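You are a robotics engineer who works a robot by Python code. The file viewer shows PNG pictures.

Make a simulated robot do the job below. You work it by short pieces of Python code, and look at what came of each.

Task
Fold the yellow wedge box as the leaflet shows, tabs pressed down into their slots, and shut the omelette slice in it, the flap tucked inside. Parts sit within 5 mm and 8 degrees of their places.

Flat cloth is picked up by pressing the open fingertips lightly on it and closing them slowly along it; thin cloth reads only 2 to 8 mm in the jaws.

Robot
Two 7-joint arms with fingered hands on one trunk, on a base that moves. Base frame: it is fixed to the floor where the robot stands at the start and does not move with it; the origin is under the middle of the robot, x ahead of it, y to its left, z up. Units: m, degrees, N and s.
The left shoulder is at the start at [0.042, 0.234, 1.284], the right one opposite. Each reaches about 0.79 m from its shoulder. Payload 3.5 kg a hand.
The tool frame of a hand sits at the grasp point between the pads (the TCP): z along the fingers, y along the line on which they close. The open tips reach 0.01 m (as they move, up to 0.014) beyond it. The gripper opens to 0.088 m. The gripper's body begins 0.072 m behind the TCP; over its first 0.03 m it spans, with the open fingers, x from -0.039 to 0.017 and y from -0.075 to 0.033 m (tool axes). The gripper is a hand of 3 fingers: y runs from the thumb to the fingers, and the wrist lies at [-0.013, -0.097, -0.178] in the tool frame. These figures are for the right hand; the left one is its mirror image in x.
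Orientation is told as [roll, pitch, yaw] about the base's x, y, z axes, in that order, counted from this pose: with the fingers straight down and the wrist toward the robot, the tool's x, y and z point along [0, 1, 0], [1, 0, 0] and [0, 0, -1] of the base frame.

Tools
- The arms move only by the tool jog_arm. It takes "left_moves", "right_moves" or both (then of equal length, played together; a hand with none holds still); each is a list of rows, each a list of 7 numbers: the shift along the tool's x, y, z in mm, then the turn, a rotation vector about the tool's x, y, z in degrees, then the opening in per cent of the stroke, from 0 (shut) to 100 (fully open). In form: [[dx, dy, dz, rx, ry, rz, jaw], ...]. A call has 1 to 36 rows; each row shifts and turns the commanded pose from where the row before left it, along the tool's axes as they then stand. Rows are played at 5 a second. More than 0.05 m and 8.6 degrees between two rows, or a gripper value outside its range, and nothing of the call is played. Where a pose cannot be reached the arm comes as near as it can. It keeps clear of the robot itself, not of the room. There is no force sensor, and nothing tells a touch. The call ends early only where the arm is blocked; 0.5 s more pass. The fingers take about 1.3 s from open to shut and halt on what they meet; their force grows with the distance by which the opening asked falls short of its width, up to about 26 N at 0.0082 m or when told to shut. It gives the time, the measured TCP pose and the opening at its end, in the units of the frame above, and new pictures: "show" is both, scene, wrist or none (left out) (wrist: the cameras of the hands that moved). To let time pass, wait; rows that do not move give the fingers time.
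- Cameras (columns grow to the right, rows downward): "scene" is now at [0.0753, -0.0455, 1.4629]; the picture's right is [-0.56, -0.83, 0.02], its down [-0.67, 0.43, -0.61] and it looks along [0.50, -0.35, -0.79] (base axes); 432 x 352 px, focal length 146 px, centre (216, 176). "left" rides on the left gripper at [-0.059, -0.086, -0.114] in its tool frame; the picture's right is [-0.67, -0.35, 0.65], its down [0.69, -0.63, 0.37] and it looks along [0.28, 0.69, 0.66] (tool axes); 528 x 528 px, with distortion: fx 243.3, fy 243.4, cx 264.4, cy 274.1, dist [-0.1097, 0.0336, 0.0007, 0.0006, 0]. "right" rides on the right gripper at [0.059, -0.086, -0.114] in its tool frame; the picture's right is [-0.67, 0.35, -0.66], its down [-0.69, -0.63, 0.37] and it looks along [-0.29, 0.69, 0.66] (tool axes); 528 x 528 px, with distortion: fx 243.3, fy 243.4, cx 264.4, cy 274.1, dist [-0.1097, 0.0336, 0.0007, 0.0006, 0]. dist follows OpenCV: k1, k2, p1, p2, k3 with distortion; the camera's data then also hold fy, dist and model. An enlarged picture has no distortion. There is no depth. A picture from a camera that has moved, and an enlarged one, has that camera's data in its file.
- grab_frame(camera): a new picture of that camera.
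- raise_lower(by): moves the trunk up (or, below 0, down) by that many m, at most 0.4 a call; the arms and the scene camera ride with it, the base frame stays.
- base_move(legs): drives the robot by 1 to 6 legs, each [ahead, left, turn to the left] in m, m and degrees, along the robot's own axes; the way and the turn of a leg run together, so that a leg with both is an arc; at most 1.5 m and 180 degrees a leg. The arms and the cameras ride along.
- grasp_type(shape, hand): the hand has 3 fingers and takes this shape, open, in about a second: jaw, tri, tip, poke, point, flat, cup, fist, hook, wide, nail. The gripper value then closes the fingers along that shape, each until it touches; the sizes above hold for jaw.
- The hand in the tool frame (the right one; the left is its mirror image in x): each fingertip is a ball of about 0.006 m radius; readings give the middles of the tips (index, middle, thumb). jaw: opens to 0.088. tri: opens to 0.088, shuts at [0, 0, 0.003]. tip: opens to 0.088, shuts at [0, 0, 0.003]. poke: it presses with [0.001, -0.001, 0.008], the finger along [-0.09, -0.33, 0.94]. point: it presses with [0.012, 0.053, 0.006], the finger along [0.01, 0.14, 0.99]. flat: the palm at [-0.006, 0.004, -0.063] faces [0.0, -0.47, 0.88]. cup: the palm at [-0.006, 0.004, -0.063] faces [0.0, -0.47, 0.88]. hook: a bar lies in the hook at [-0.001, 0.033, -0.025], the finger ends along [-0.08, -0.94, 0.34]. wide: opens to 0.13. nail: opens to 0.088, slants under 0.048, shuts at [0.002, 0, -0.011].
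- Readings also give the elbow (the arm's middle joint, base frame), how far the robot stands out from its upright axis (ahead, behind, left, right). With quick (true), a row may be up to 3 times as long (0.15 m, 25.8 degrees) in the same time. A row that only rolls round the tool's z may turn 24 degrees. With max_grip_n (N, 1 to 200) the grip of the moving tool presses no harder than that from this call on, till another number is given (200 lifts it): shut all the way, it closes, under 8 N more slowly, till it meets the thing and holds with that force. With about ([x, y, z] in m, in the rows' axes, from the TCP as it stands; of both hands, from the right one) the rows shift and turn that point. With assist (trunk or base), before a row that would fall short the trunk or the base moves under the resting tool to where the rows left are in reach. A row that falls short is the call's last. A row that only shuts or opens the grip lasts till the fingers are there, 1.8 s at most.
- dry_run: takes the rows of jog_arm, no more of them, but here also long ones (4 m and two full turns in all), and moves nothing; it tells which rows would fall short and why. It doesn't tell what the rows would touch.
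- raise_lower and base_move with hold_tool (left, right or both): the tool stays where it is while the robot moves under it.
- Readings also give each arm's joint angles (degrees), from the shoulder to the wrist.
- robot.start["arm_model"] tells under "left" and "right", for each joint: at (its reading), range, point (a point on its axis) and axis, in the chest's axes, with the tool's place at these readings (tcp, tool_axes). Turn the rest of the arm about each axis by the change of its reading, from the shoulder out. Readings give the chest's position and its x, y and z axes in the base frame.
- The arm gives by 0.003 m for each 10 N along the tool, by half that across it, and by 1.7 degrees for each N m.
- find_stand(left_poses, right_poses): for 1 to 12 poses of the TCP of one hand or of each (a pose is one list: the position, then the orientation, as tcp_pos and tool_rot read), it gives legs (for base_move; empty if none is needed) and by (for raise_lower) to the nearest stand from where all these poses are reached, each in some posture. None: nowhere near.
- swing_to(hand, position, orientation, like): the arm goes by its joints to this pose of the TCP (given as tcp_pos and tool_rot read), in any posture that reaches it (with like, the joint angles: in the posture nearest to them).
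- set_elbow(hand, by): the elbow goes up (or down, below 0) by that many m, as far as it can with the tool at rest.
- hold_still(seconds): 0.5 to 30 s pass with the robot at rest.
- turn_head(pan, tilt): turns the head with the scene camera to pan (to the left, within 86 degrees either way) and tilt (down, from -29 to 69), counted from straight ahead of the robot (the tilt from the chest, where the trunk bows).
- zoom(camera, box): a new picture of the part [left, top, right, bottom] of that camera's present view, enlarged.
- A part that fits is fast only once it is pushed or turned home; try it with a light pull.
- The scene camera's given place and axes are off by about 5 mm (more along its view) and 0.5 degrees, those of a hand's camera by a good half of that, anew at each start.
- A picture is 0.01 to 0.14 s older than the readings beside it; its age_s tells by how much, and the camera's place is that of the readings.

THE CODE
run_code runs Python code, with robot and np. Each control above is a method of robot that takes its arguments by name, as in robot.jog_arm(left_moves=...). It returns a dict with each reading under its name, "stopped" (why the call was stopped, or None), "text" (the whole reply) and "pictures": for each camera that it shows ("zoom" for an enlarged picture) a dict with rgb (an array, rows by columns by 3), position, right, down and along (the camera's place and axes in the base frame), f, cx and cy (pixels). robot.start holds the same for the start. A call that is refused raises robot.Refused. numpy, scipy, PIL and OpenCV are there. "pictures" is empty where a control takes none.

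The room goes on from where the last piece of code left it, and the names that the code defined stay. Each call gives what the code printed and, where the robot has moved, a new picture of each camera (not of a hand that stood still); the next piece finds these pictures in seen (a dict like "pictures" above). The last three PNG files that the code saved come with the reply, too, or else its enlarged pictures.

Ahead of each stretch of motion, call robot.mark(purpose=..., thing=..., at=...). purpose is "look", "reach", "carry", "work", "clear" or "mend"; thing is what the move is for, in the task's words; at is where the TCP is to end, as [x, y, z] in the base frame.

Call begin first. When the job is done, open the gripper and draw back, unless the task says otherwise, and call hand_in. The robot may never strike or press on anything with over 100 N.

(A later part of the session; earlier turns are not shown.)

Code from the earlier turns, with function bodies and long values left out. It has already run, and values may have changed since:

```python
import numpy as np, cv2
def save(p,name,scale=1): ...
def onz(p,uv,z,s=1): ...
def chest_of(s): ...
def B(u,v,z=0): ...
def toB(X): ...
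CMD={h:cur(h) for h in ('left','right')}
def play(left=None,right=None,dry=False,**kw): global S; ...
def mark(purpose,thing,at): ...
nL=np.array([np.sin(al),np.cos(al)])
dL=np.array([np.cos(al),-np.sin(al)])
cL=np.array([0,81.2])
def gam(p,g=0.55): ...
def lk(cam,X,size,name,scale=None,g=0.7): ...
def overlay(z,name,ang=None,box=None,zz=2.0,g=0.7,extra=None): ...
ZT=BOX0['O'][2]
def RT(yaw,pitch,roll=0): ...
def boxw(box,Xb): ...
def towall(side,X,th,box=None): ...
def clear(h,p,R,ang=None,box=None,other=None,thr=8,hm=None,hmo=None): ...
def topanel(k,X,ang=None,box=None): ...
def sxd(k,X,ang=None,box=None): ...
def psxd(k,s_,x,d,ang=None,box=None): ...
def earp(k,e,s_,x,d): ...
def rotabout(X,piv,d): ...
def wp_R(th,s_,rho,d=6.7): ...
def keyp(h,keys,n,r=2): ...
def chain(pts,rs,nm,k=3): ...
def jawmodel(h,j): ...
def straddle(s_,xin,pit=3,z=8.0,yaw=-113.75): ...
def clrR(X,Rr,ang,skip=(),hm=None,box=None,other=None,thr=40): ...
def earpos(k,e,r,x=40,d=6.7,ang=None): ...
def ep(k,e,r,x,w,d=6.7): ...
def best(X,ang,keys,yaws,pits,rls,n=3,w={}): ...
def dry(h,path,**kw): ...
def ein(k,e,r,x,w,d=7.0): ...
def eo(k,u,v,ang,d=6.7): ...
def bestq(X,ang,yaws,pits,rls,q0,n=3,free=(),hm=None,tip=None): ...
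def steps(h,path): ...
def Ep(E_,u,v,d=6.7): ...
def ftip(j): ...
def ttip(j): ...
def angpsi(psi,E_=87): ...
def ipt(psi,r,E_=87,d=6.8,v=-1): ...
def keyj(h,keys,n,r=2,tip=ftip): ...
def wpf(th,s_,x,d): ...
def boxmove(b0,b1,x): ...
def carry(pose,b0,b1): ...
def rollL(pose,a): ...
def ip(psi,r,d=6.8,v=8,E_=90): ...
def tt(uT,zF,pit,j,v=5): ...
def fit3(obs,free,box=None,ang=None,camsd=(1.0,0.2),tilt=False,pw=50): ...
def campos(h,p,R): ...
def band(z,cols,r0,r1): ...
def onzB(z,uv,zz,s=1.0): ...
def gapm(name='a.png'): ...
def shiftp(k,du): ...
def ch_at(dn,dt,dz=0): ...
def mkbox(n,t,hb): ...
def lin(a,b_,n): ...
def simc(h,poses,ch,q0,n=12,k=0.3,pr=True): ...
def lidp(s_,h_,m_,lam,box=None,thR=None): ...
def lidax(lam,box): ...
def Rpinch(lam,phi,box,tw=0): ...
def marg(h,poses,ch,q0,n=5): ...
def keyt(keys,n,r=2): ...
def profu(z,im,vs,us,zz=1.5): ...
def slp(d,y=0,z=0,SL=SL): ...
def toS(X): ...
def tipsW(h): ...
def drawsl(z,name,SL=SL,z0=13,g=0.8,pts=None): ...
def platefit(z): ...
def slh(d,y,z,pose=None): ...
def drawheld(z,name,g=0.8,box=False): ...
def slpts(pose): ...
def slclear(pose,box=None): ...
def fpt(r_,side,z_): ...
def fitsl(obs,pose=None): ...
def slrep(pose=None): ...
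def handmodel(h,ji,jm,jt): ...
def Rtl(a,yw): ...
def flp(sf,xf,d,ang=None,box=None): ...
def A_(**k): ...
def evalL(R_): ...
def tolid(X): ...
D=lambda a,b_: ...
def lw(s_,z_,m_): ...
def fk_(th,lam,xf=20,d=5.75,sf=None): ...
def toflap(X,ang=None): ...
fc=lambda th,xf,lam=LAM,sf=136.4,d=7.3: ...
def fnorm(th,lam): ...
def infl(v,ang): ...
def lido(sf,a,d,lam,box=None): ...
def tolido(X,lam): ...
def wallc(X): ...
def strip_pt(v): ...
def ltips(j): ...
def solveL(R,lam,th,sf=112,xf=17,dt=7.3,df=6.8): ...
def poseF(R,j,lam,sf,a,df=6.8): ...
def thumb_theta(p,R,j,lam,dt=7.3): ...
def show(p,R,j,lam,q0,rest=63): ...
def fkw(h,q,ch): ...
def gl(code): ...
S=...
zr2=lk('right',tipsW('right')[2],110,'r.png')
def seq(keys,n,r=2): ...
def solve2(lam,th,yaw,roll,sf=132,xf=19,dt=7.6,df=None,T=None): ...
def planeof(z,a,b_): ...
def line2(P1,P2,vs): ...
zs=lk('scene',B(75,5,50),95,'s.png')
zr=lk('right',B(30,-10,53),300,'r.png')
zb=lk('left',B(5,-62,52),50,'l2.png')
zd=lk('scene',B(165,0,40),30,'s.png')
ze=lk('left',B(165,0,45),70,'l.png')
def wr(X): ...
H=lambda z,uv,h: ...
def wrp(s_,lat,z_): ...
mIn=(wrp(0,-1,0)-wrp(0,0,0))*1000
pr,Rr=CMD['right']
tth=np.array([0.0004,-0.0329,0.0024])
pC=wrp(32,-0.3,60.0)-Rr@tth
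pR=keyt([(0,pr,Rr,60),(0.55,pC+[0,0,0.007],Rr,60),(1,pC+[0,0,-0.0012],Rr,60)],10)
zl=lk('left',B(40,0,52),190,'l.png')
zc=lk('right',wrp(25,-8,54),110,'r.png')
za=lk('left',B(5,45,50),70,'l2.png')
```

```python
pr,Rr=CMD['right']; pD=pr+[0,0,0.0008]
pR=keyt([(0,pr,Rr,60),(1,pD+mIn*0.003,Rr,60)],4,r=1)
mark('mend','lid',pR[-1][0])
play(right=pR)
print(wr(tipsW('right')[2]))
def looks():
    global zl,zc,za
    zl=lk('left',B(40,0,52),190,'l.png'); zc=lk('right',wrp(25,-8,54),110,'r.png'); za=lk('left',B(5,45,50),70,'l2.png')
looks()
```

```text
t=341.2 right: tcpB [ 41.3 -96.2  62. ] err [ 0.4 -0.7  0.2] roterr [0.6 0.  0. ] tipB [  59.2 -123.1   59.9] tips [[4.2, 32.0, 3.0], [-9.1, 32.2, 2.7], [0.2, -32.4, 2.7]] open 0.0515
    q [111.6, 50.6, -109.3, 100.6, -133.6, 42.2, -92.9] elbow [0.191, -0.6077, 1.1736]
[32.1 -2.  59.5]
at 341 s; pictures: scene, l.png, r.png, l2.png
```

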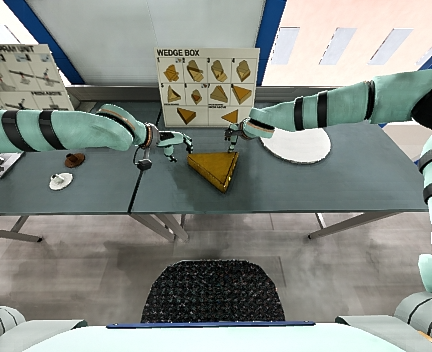

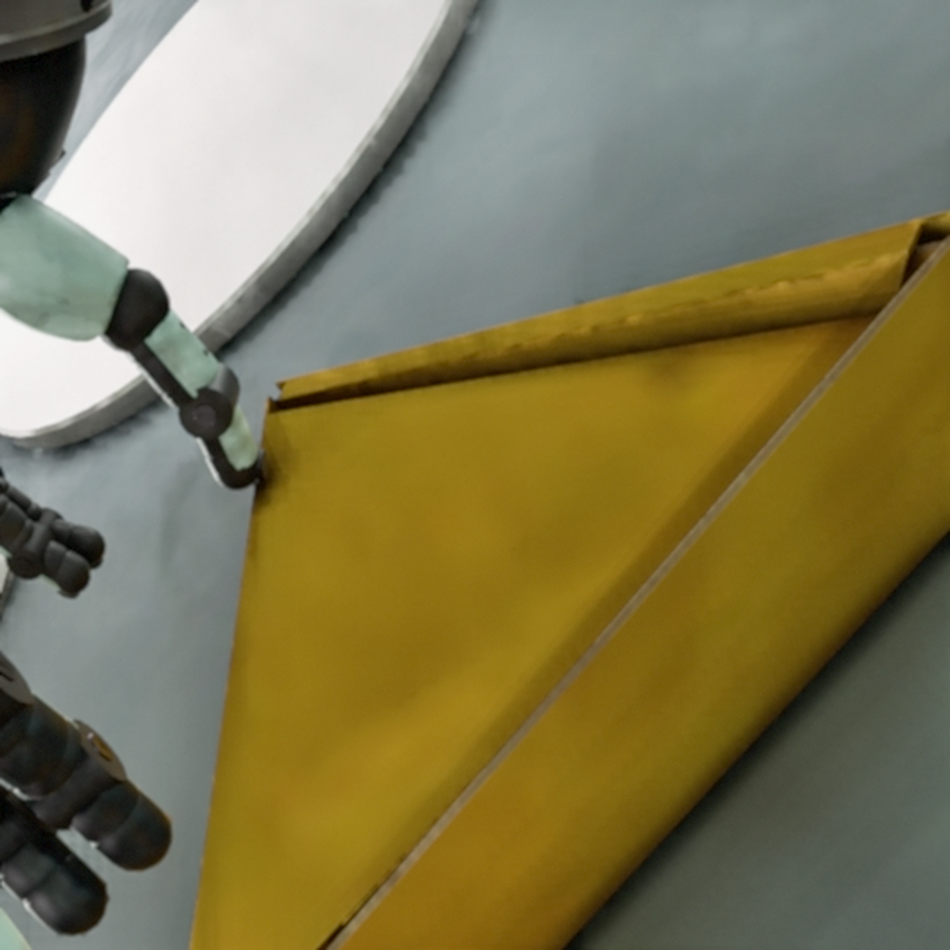

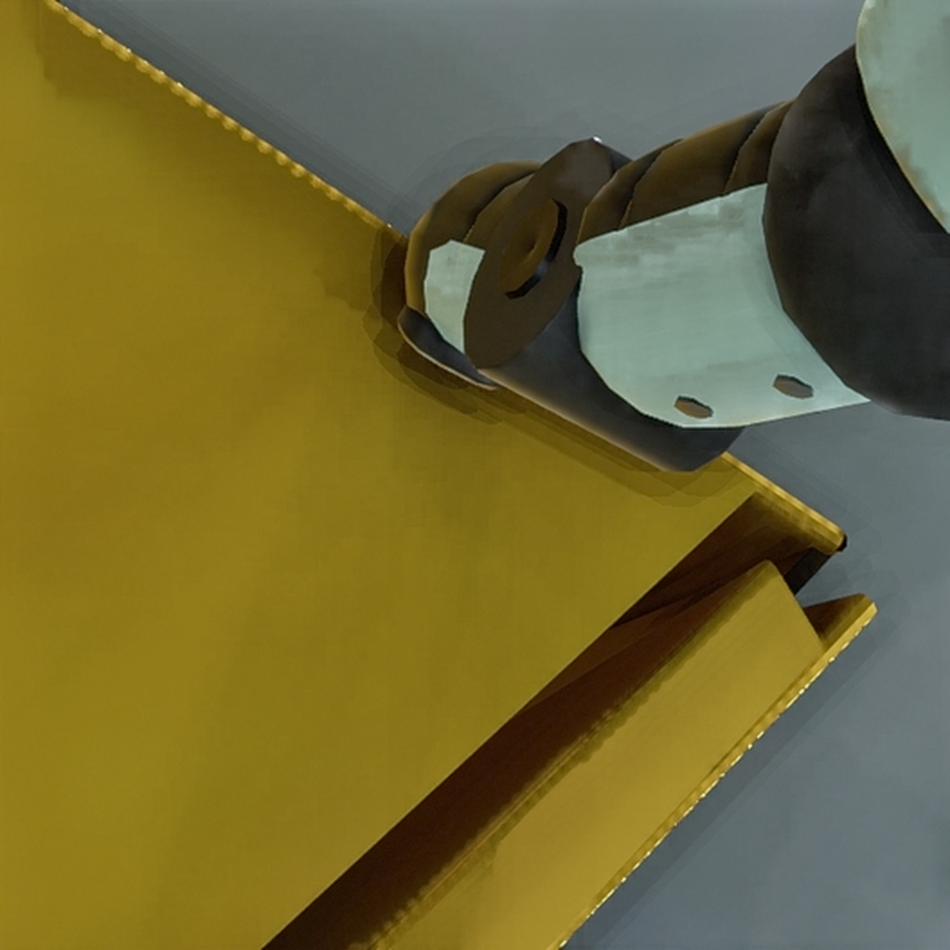

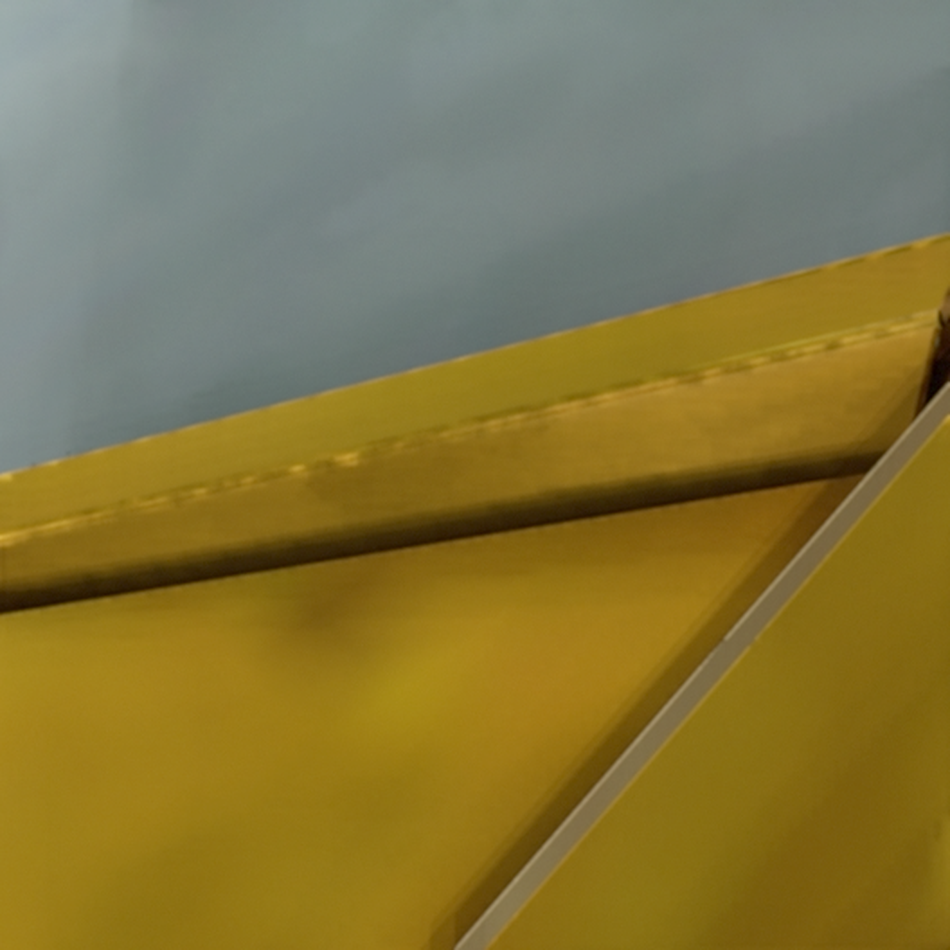

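```python
pr,Rr=CMD['right']; pD0=pr-mIn*0.003+[0,0,-0.0008]
pR=keyt([(0,pr,Rr,60),(0.45,pD0,Rr,60),(1,pD0-mIn*0.0038,Rr,60)],6,r=1)
mark('mend','lid',pR[-1][0])
play(right=pR)
print(wr(tipsW('right')[2]))
looks()
```

```text
t=342.9 right: tcpB [  43.3 -100.9   62.5] err [-0.4  0.9  1.5] roterr [0.6 0.1 0.1] tipB [  61.2 -127.8   60.3] tips [[4.2, 32.0, 3.0], [-9.1, 32.2, 2.7], [0.7, -35.5, 1.8]] open 0.0551
    q [111.3, 50.0, -109.4, 98.8, -131.8, 41.2, -94.4] elbow [0.1958, -0.6041, 1.1738]
[32.1 -0.  61.1]
at 343 s; pictures: scene, right, l.png, r.png, l2.png
```

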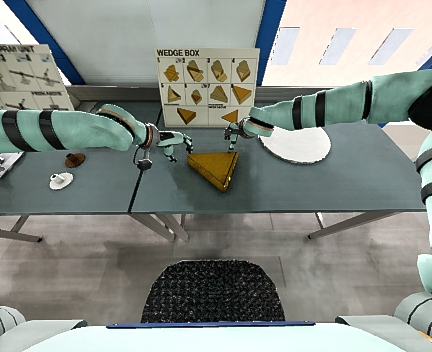

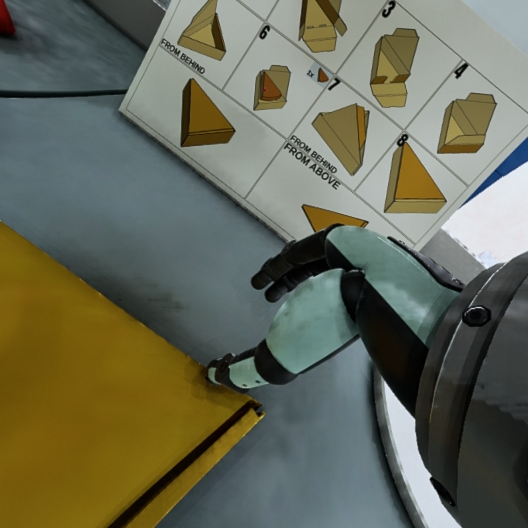

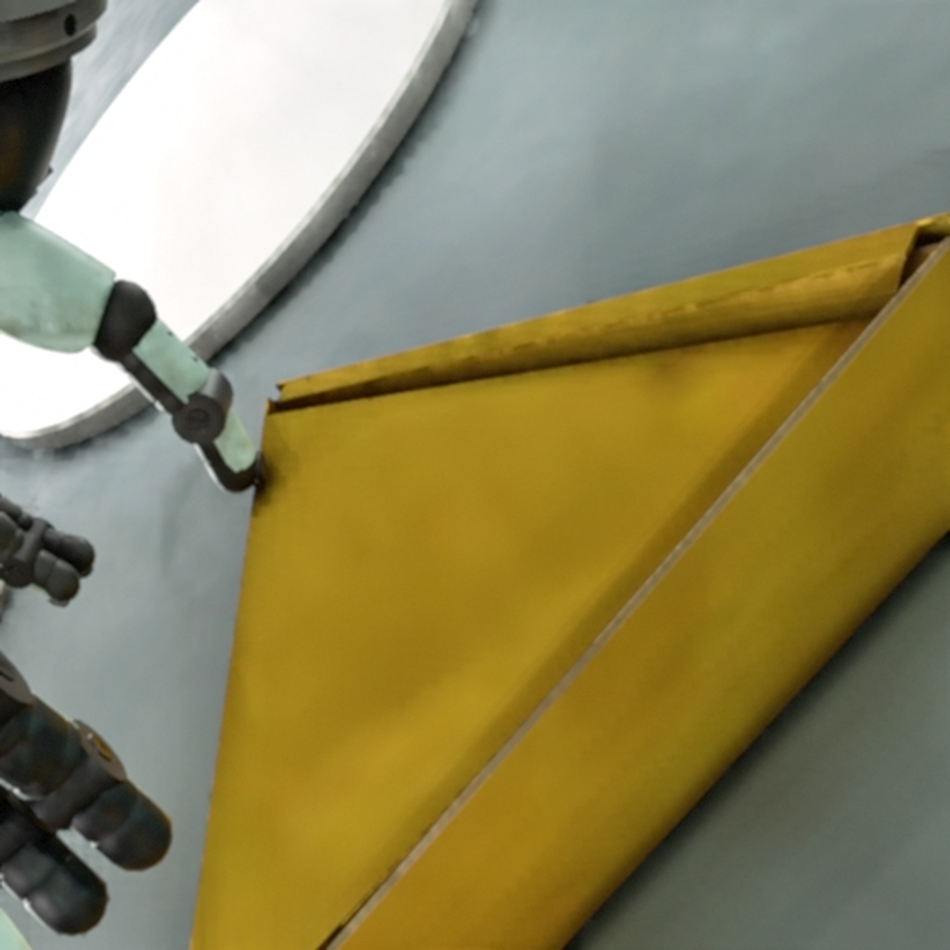

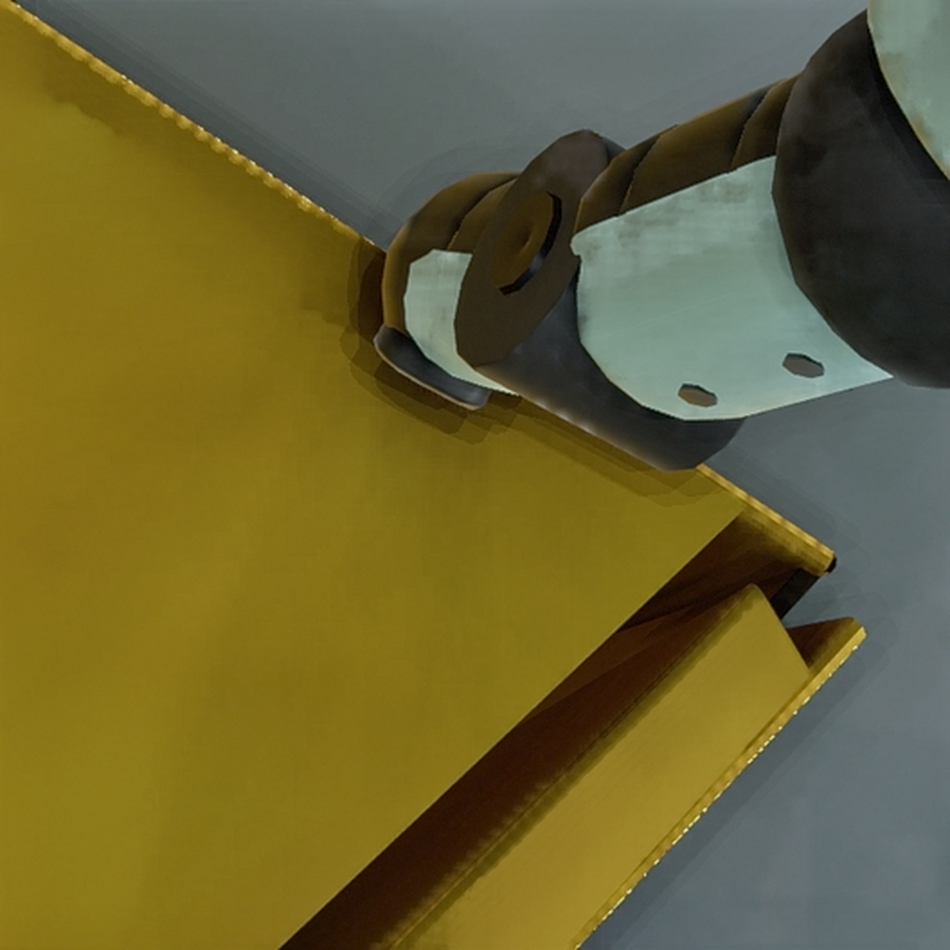

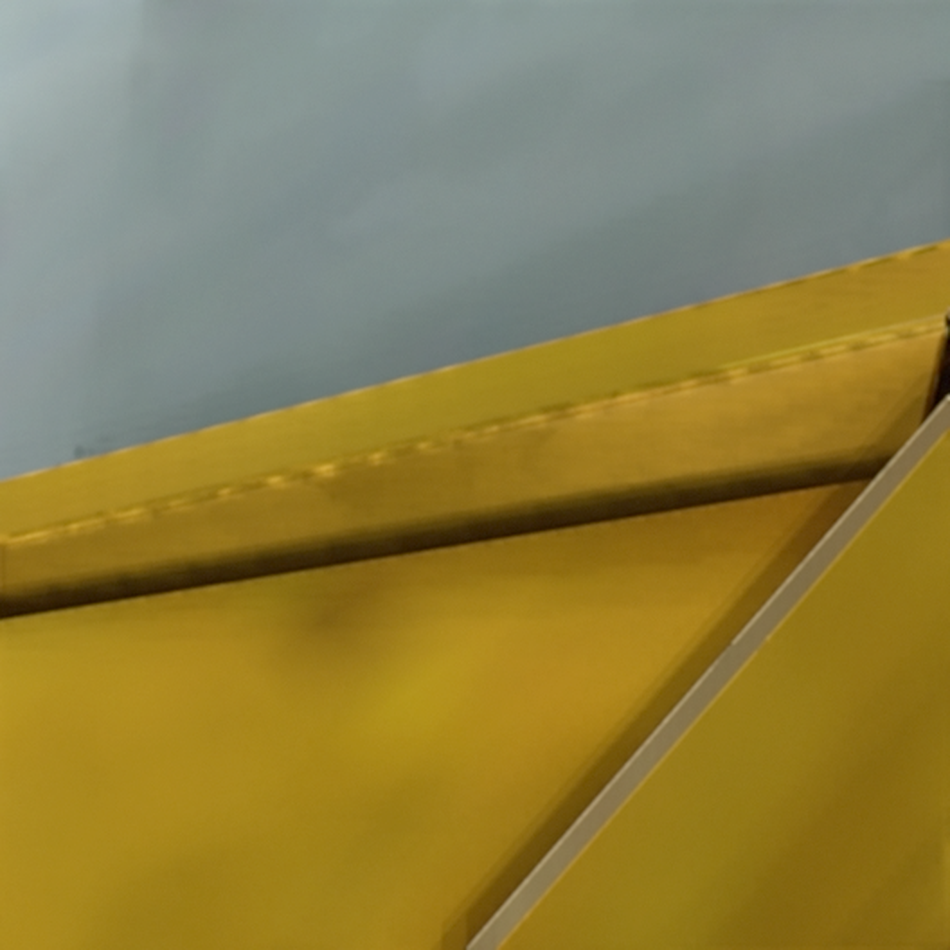

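```python
pr,Rr=CMD['right']
pR=keyt([(0,pr,Rr,60),(1,pr-mIn*0.003+[0,0,-0.001],Rr,60)],4,r=1)
mark('mend','lid',pR[-1][0])
play(right=pR)
print(wr(tipsW('right')[2]))
looks()
```

```text
t=344.1 right: tcpB [  45.2 -103.8   59.6] err [ 0.4  0.7 -0.4] roterr [ 0.6 -0.1  0. ] tipB [  63.  -130.7   57.5] tips [[4.2, 32.0, 3.0], [-9.1, 32.2, 2.7], [0.0, -32.4, 1.9]] open 0.0515
    q [110.9, 49.5, -109.3, 97.8, -132.0, 40.9, -94.4] elbow [0.196, -0.6037, 1.1713]
[32.1  6.5 57.8]
at 344 s; pictures: scene, right, l.png, r.png, l2.png
```

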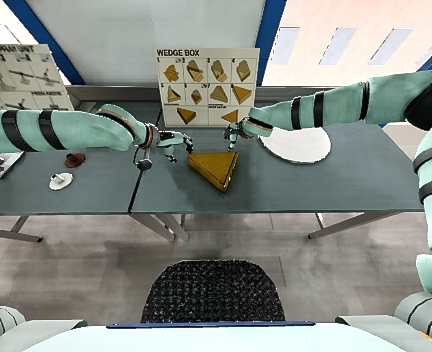

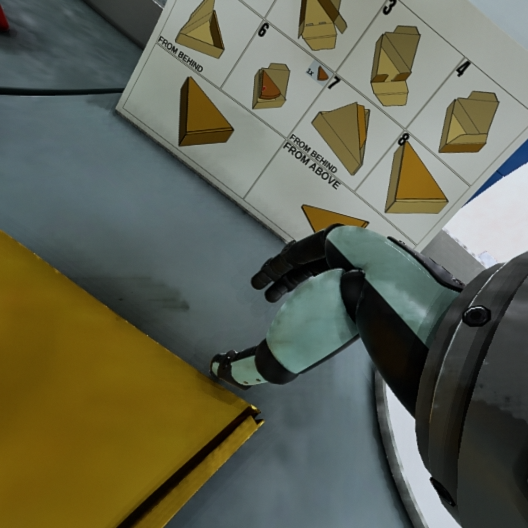

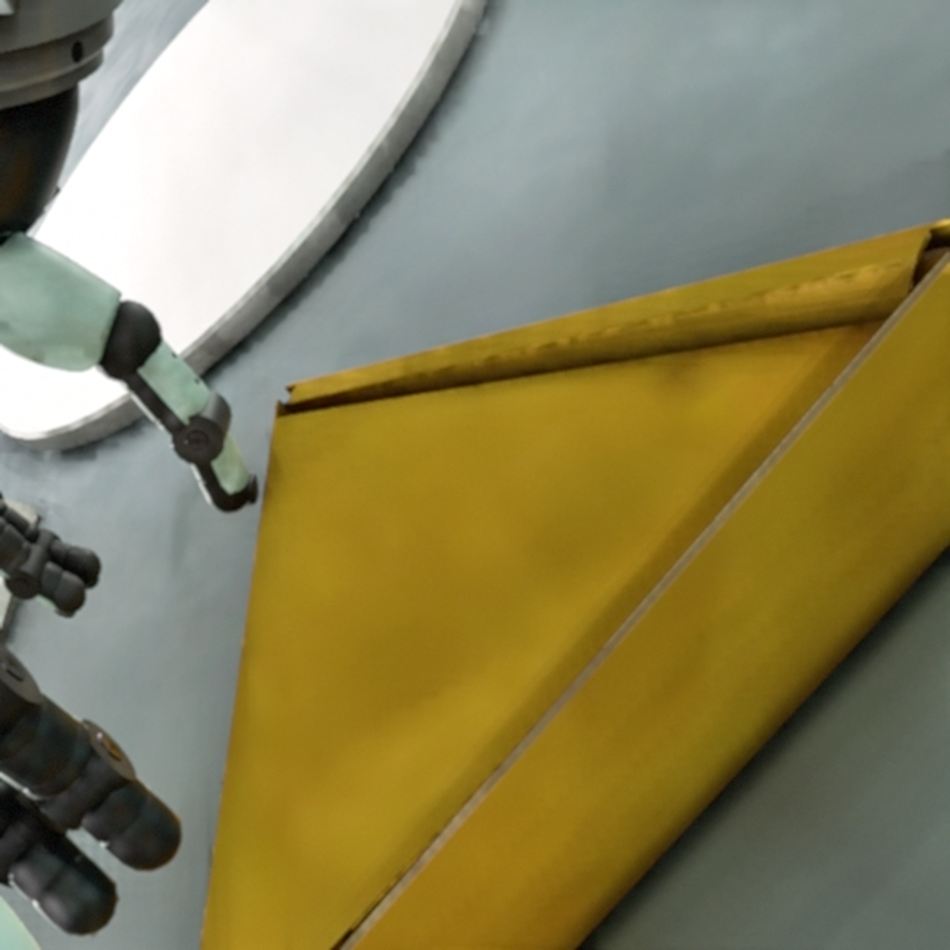

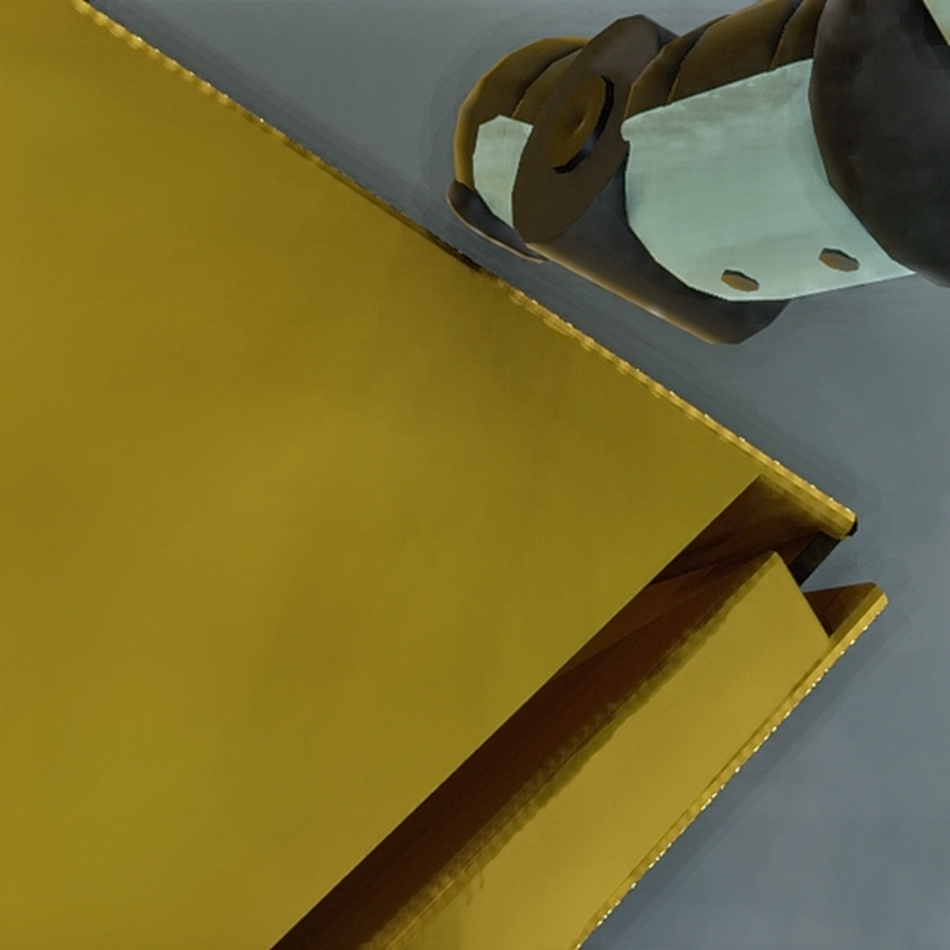

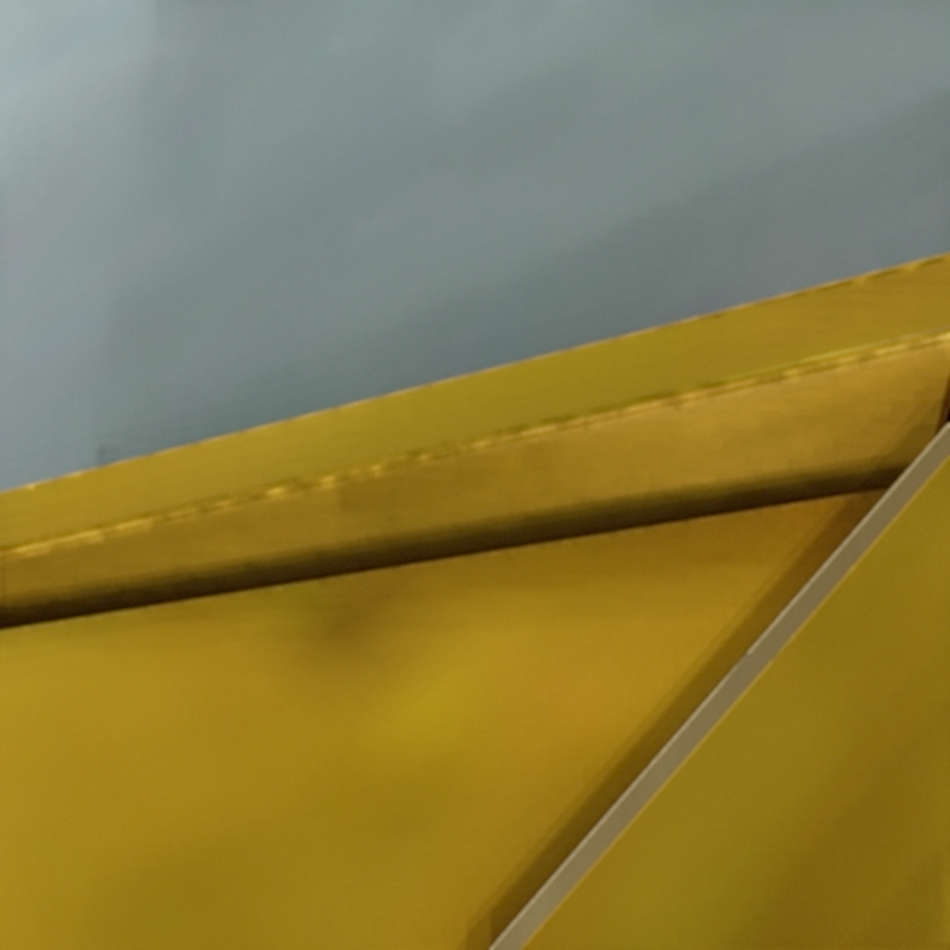

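```python
pr,Rr=CMD['right']; tth=np.array([0.0003,-0.0326,0.0022])
pC=wrp(36,-0.8,60.0)-Rr@tth
pR=keyt([(0,pr,Rr,60),(0.3,pr+[0,0,0.007],Rr,60),(0.6,pC+[0,0,0.004],Rr,60),(1,pC+[0,0,-0.004],Rr,60)],9,r=1)
print(steps('right',pR))
mark('mend','lid',pR[-1][0])
play(right=pR)
print(wr(tipsW('right')[2]))
looks()
zt=lk('left',tipsW('right')[2],45,'l.png')
overlay(zt,'l.png',A_(lid=93.7,R=90.3,flap=84),zz=1.0,extra=[tipsW('right')[2]])
```

```text
(np.float64(4.5), np.float64(0.0))
t=346.3 right: tcpB [ 46.7 -96.8  63.8] err [ 1.2 -0.9  5.8] roterr [0.7 0.2 0. ] tipB [  64.6 -123.7   61.6] tips [[4.2, 32.0, 3.0], [-9.1, 32.2, 2.7], [1.1, -32.3, 3.2]] open 0.0525
    q [111.3, 49.7, -109.1, 99.4, -132.4, 42.0, -93.8] elbow [0.1913, -0.6036, 1.1729]
[37.8  0.7 61.2]
at 346 s; pictures: scene, right, r.png, l2.png, l.png
```

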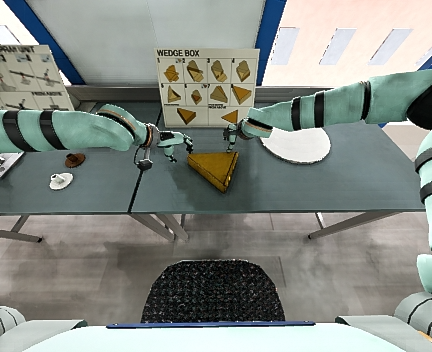

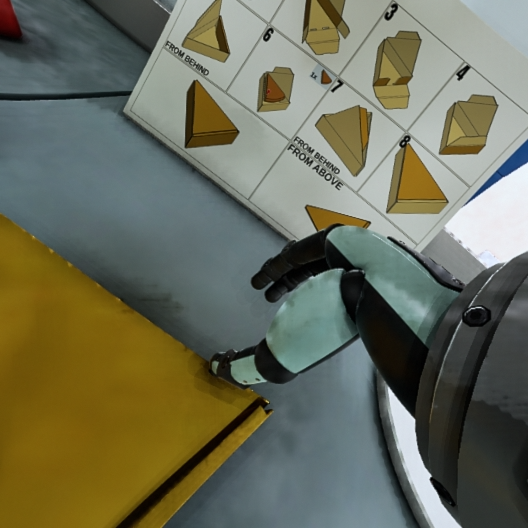

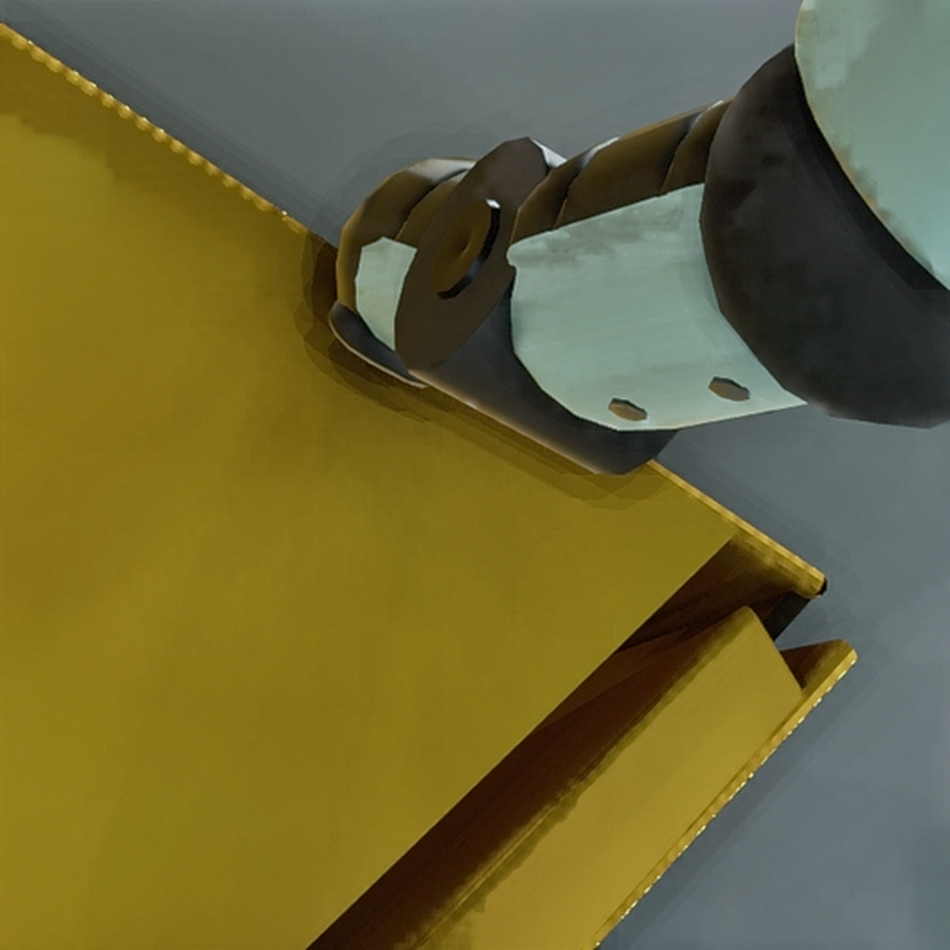

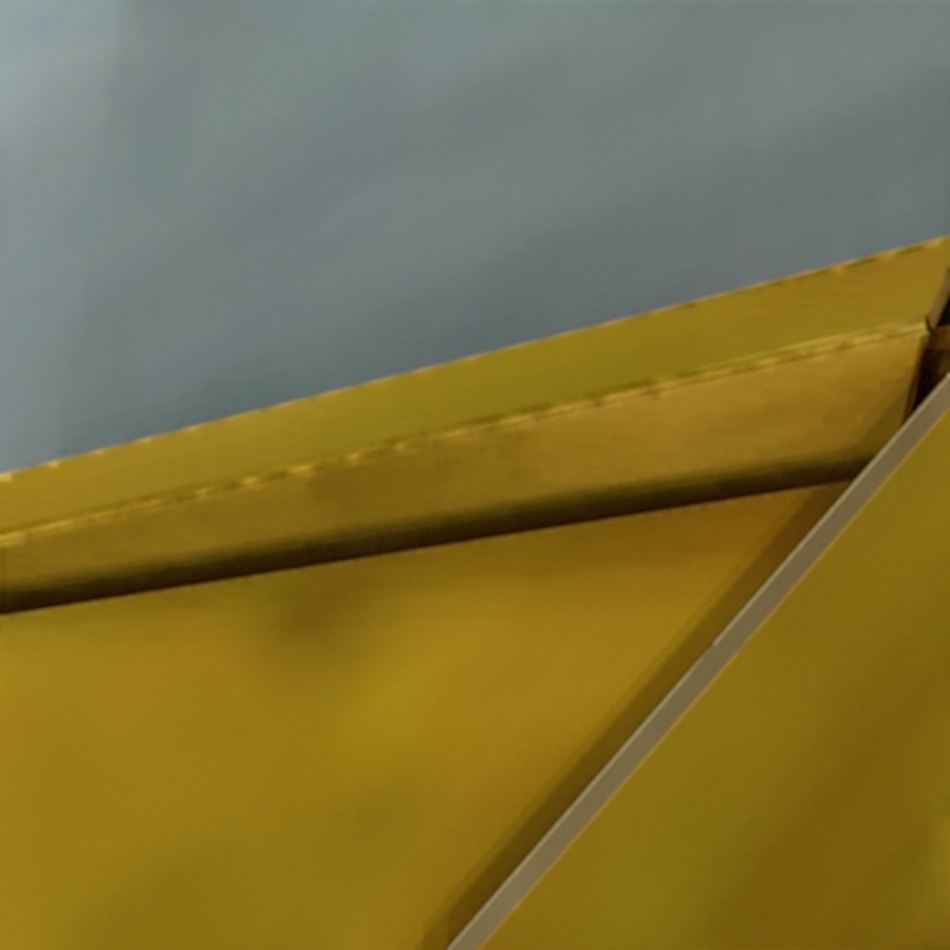

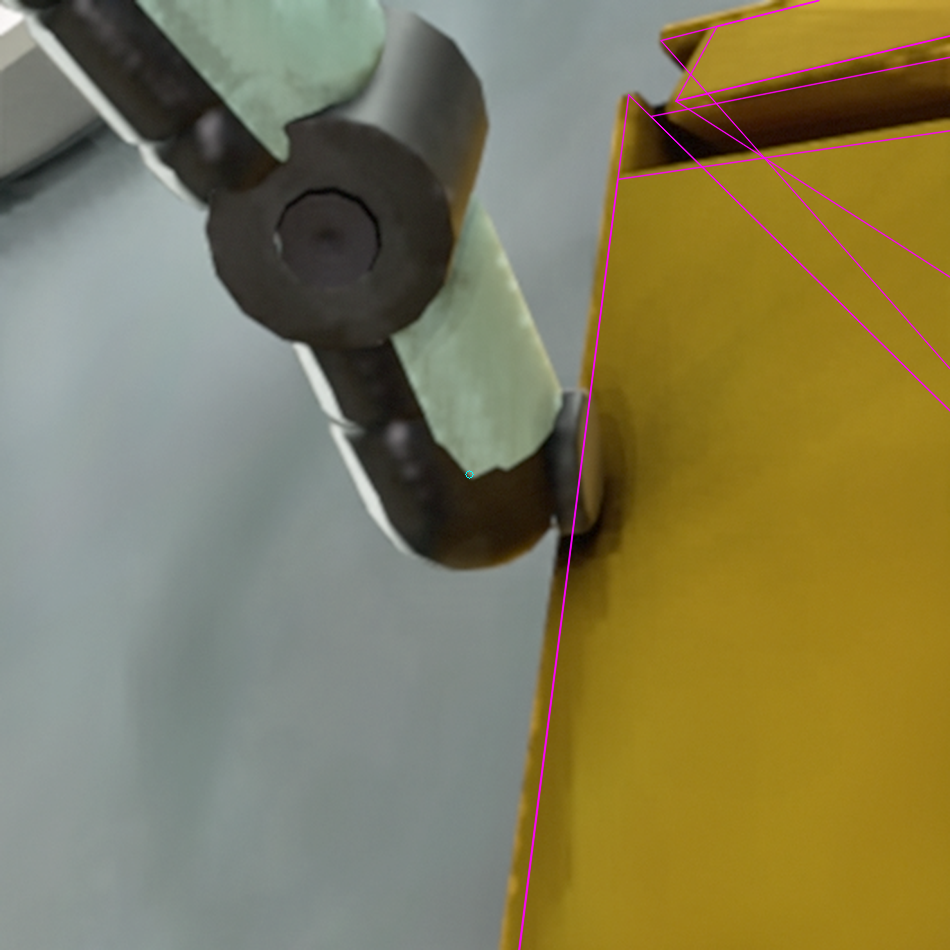

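```python
pr,Rr=CMD['right']; Xc=pr+Rr@tth; R2=RT(5,-12,15)
pR,_=keyj('right',[(0,Xc,Rr,60),(0.5,Xc-mIn*0.0008,RT(5,-7,15),60),(1,Xc-mIn*0.003,R2,60)],7,r=1,tip=lambda j:tth)
print(steps('right',pR),dry('right',pR))
simc('right',[CMD['right'],pR[-1][:2]],chest_of(S),S['right_joint angles'],n=6)
mark('mend','lid',pR[-1][0])
play(right=pR)
print(wr(tipsW('right')[2]))
looks()
zt=lk('left',wrp(36,0,58),45,'l.png')
overlay(zt,'l.png',A_(lid=93.7,R=90.3,flap=84),zz=1.0,extra=[tipsW('right')[2]])
```

```text
(np.float64(1.3), np.float64(2.3)) every row is in reach
      [ 105.   52. -105.  106. -162.   51.  -80.] min margin 2 err 0.0 min|j6| 43 elbow [  27. -567.  348.]
t=348.1 right: tcpB [ 44.7 -95.8  69.6] err [-1.6  1.8  4.8] roterr [0.3 0.8 0. ] tipB [  62.5 -122.5   73.7] tips [[4.2, 32.0, 3.0], [-9.1, 32.2, 2.7], [0.9, -34.8, 2.7]] open 0.054
    q [107.3, 52.1, -106.0, 106.8, -159.8, 50.3, -80.3] elbow [0.1886, -0.6176, 1.1584]
[35.9 -2.3 60.5]
at 348 s; pictures: scene, right, r.png, l2.png, l.png
```

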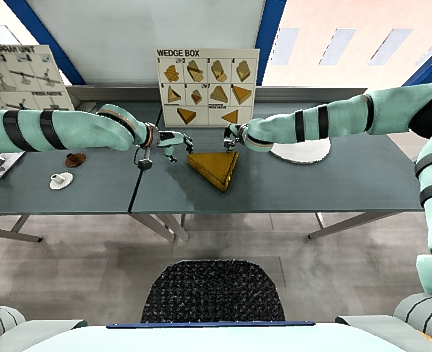

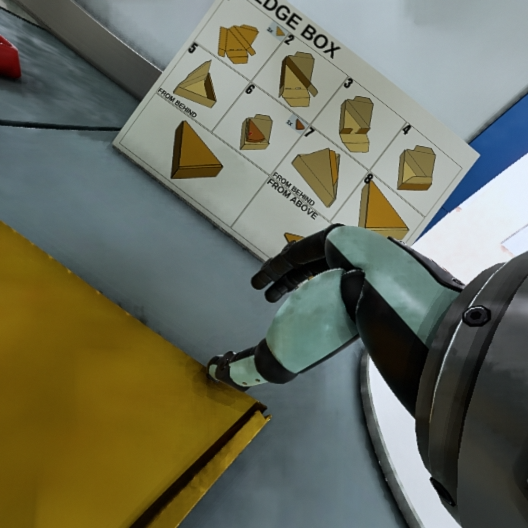

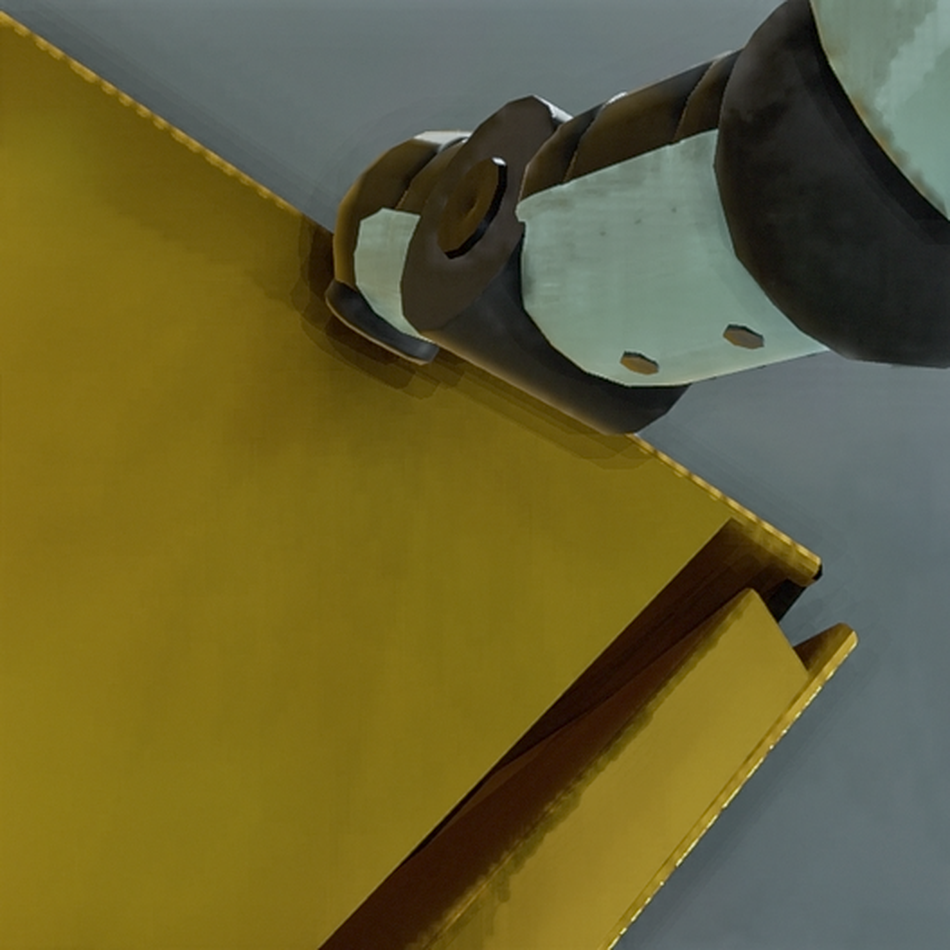

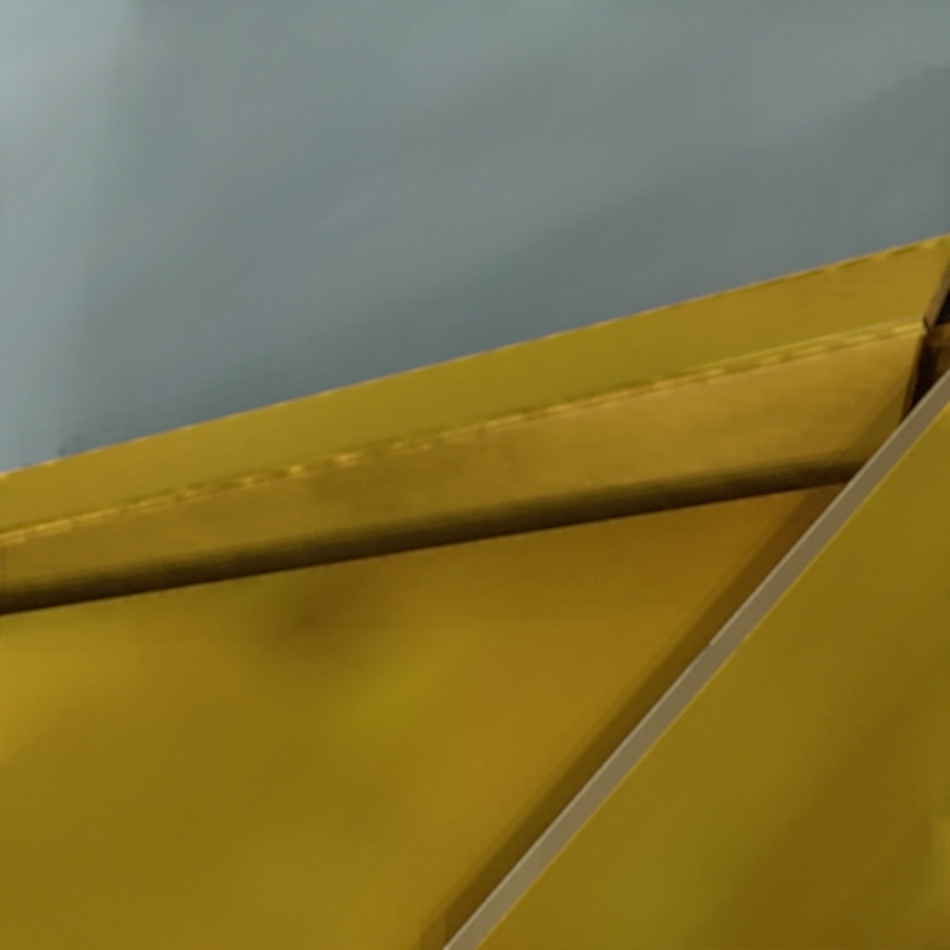

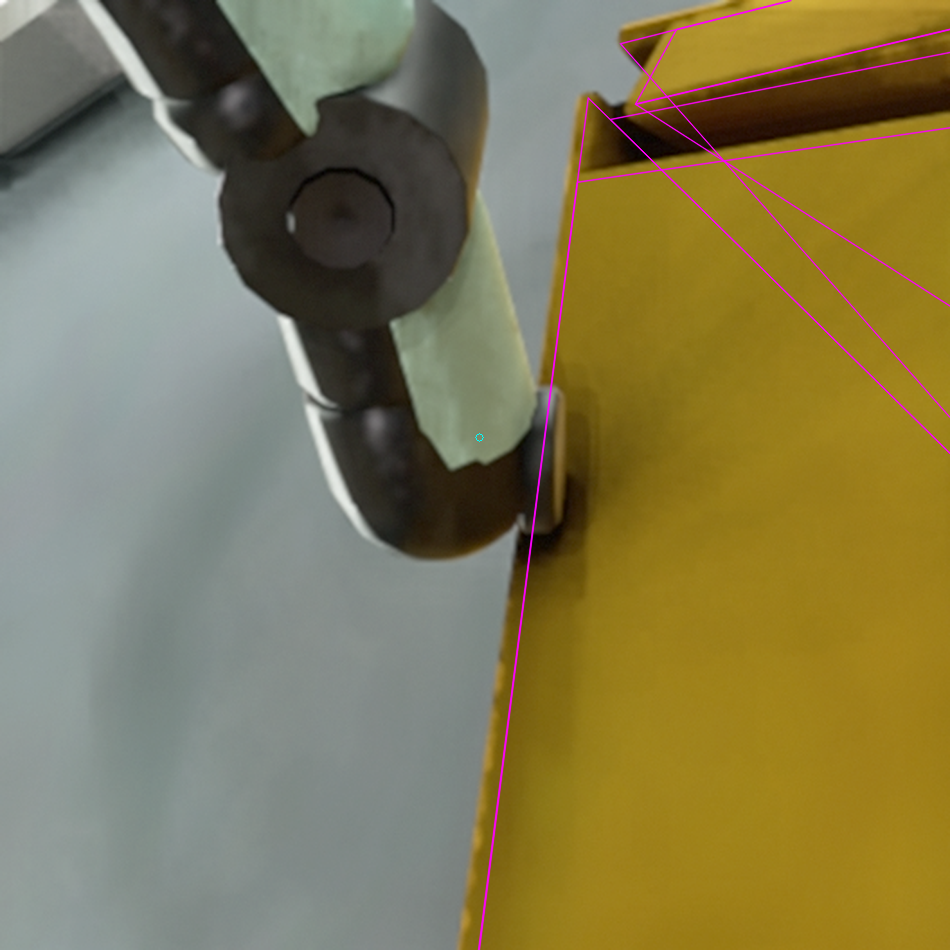

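```python
save(gam(zr2,0.6),'a.png',1.8)
def gapR(z,a,b_,c):
    A,Bq,Cq=[toB(H(z,uv,h))[:2] for uv,h in ((a,53.6),(b_,53.6),(c,54))]
    d=(A-Bq)/np.linalg.norm(A-Bq); return round(abs(np.cross(d,Cq-Bq)),2),wr(H(z,b_,53.6)),wr(H(z,c,54))
print('open lid', wr(H(zr2,(768,228),53.4)),wr(H(zr2,(697,233),54)))
print('now',wr(H(zc,(818,563),53.4)),wr(H(zc,(752,589),54)))
z6=lk('right',wrp(3,-3,54),40,'r.png')
print(S['text'][:1500])
```

```text
open lid [ 0.8 -0.6 53.4] [ 5.8 -4.8 54. ]
now [-0.3 -1.3 53.4] [ 4.2 -5.9 54. ]
time: 348.1
left_tcp_pos: [0.4049, -0.1947, 0.9112]
left_tool_rot: [1.8, -8.1, -63.5]
left_opening: 0.0433
left_shape: jaw
left_fingertips: [[-0.0051, 0.0281, 0.0032], [0.0097, 0.028, 0.0034], [-0.0003, -0.0288, 0.0021]]
left_joint angles: [93.6, 73.5, -82.9, 123.7, 78.0, -42.1, 43.7]
left_elbow: [0.2883, 0.1849, 1.1394]
right_tcp_pos: [0.4691, -0.3697, 0.8702]
right_tool_rot: [15.2, -11.2, -6.7]
right_opening: 0.054
right_shape: jaw
right_fingertips: [[0.0042, 0.032, 0.003], [-0.0091, 0.0322, 0.0027], [0.0009, -0.0348, 0.0027]]
right_joint angles: [107.3, 52.1, -106.0, 106.8, -159.8, 50.3, -80.3]
right_elbow: [0.1886, -0.6176, 1.1584]
right joints allow a turn about the tool's z of: [330.0, -210.0]
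trunk travel left (down, up): [-0.17, 0.285]
robot x, y, heading: [-0.1008, -0.1934, -12.0]
stands out: [0.648, 0.243, 0.524, 0.426]
chest position: [-0.0642, -0.1996, 1.0904]
chest axes: [[0.9558, -0.2017, -0.2137], [0.2063, 0.9785, -0.0006], [0.2092, -0.0435, 0.9769]]
head pan, tilt: [0.1, 45.0]
at 348 s; pictures: a.png, r.png
```

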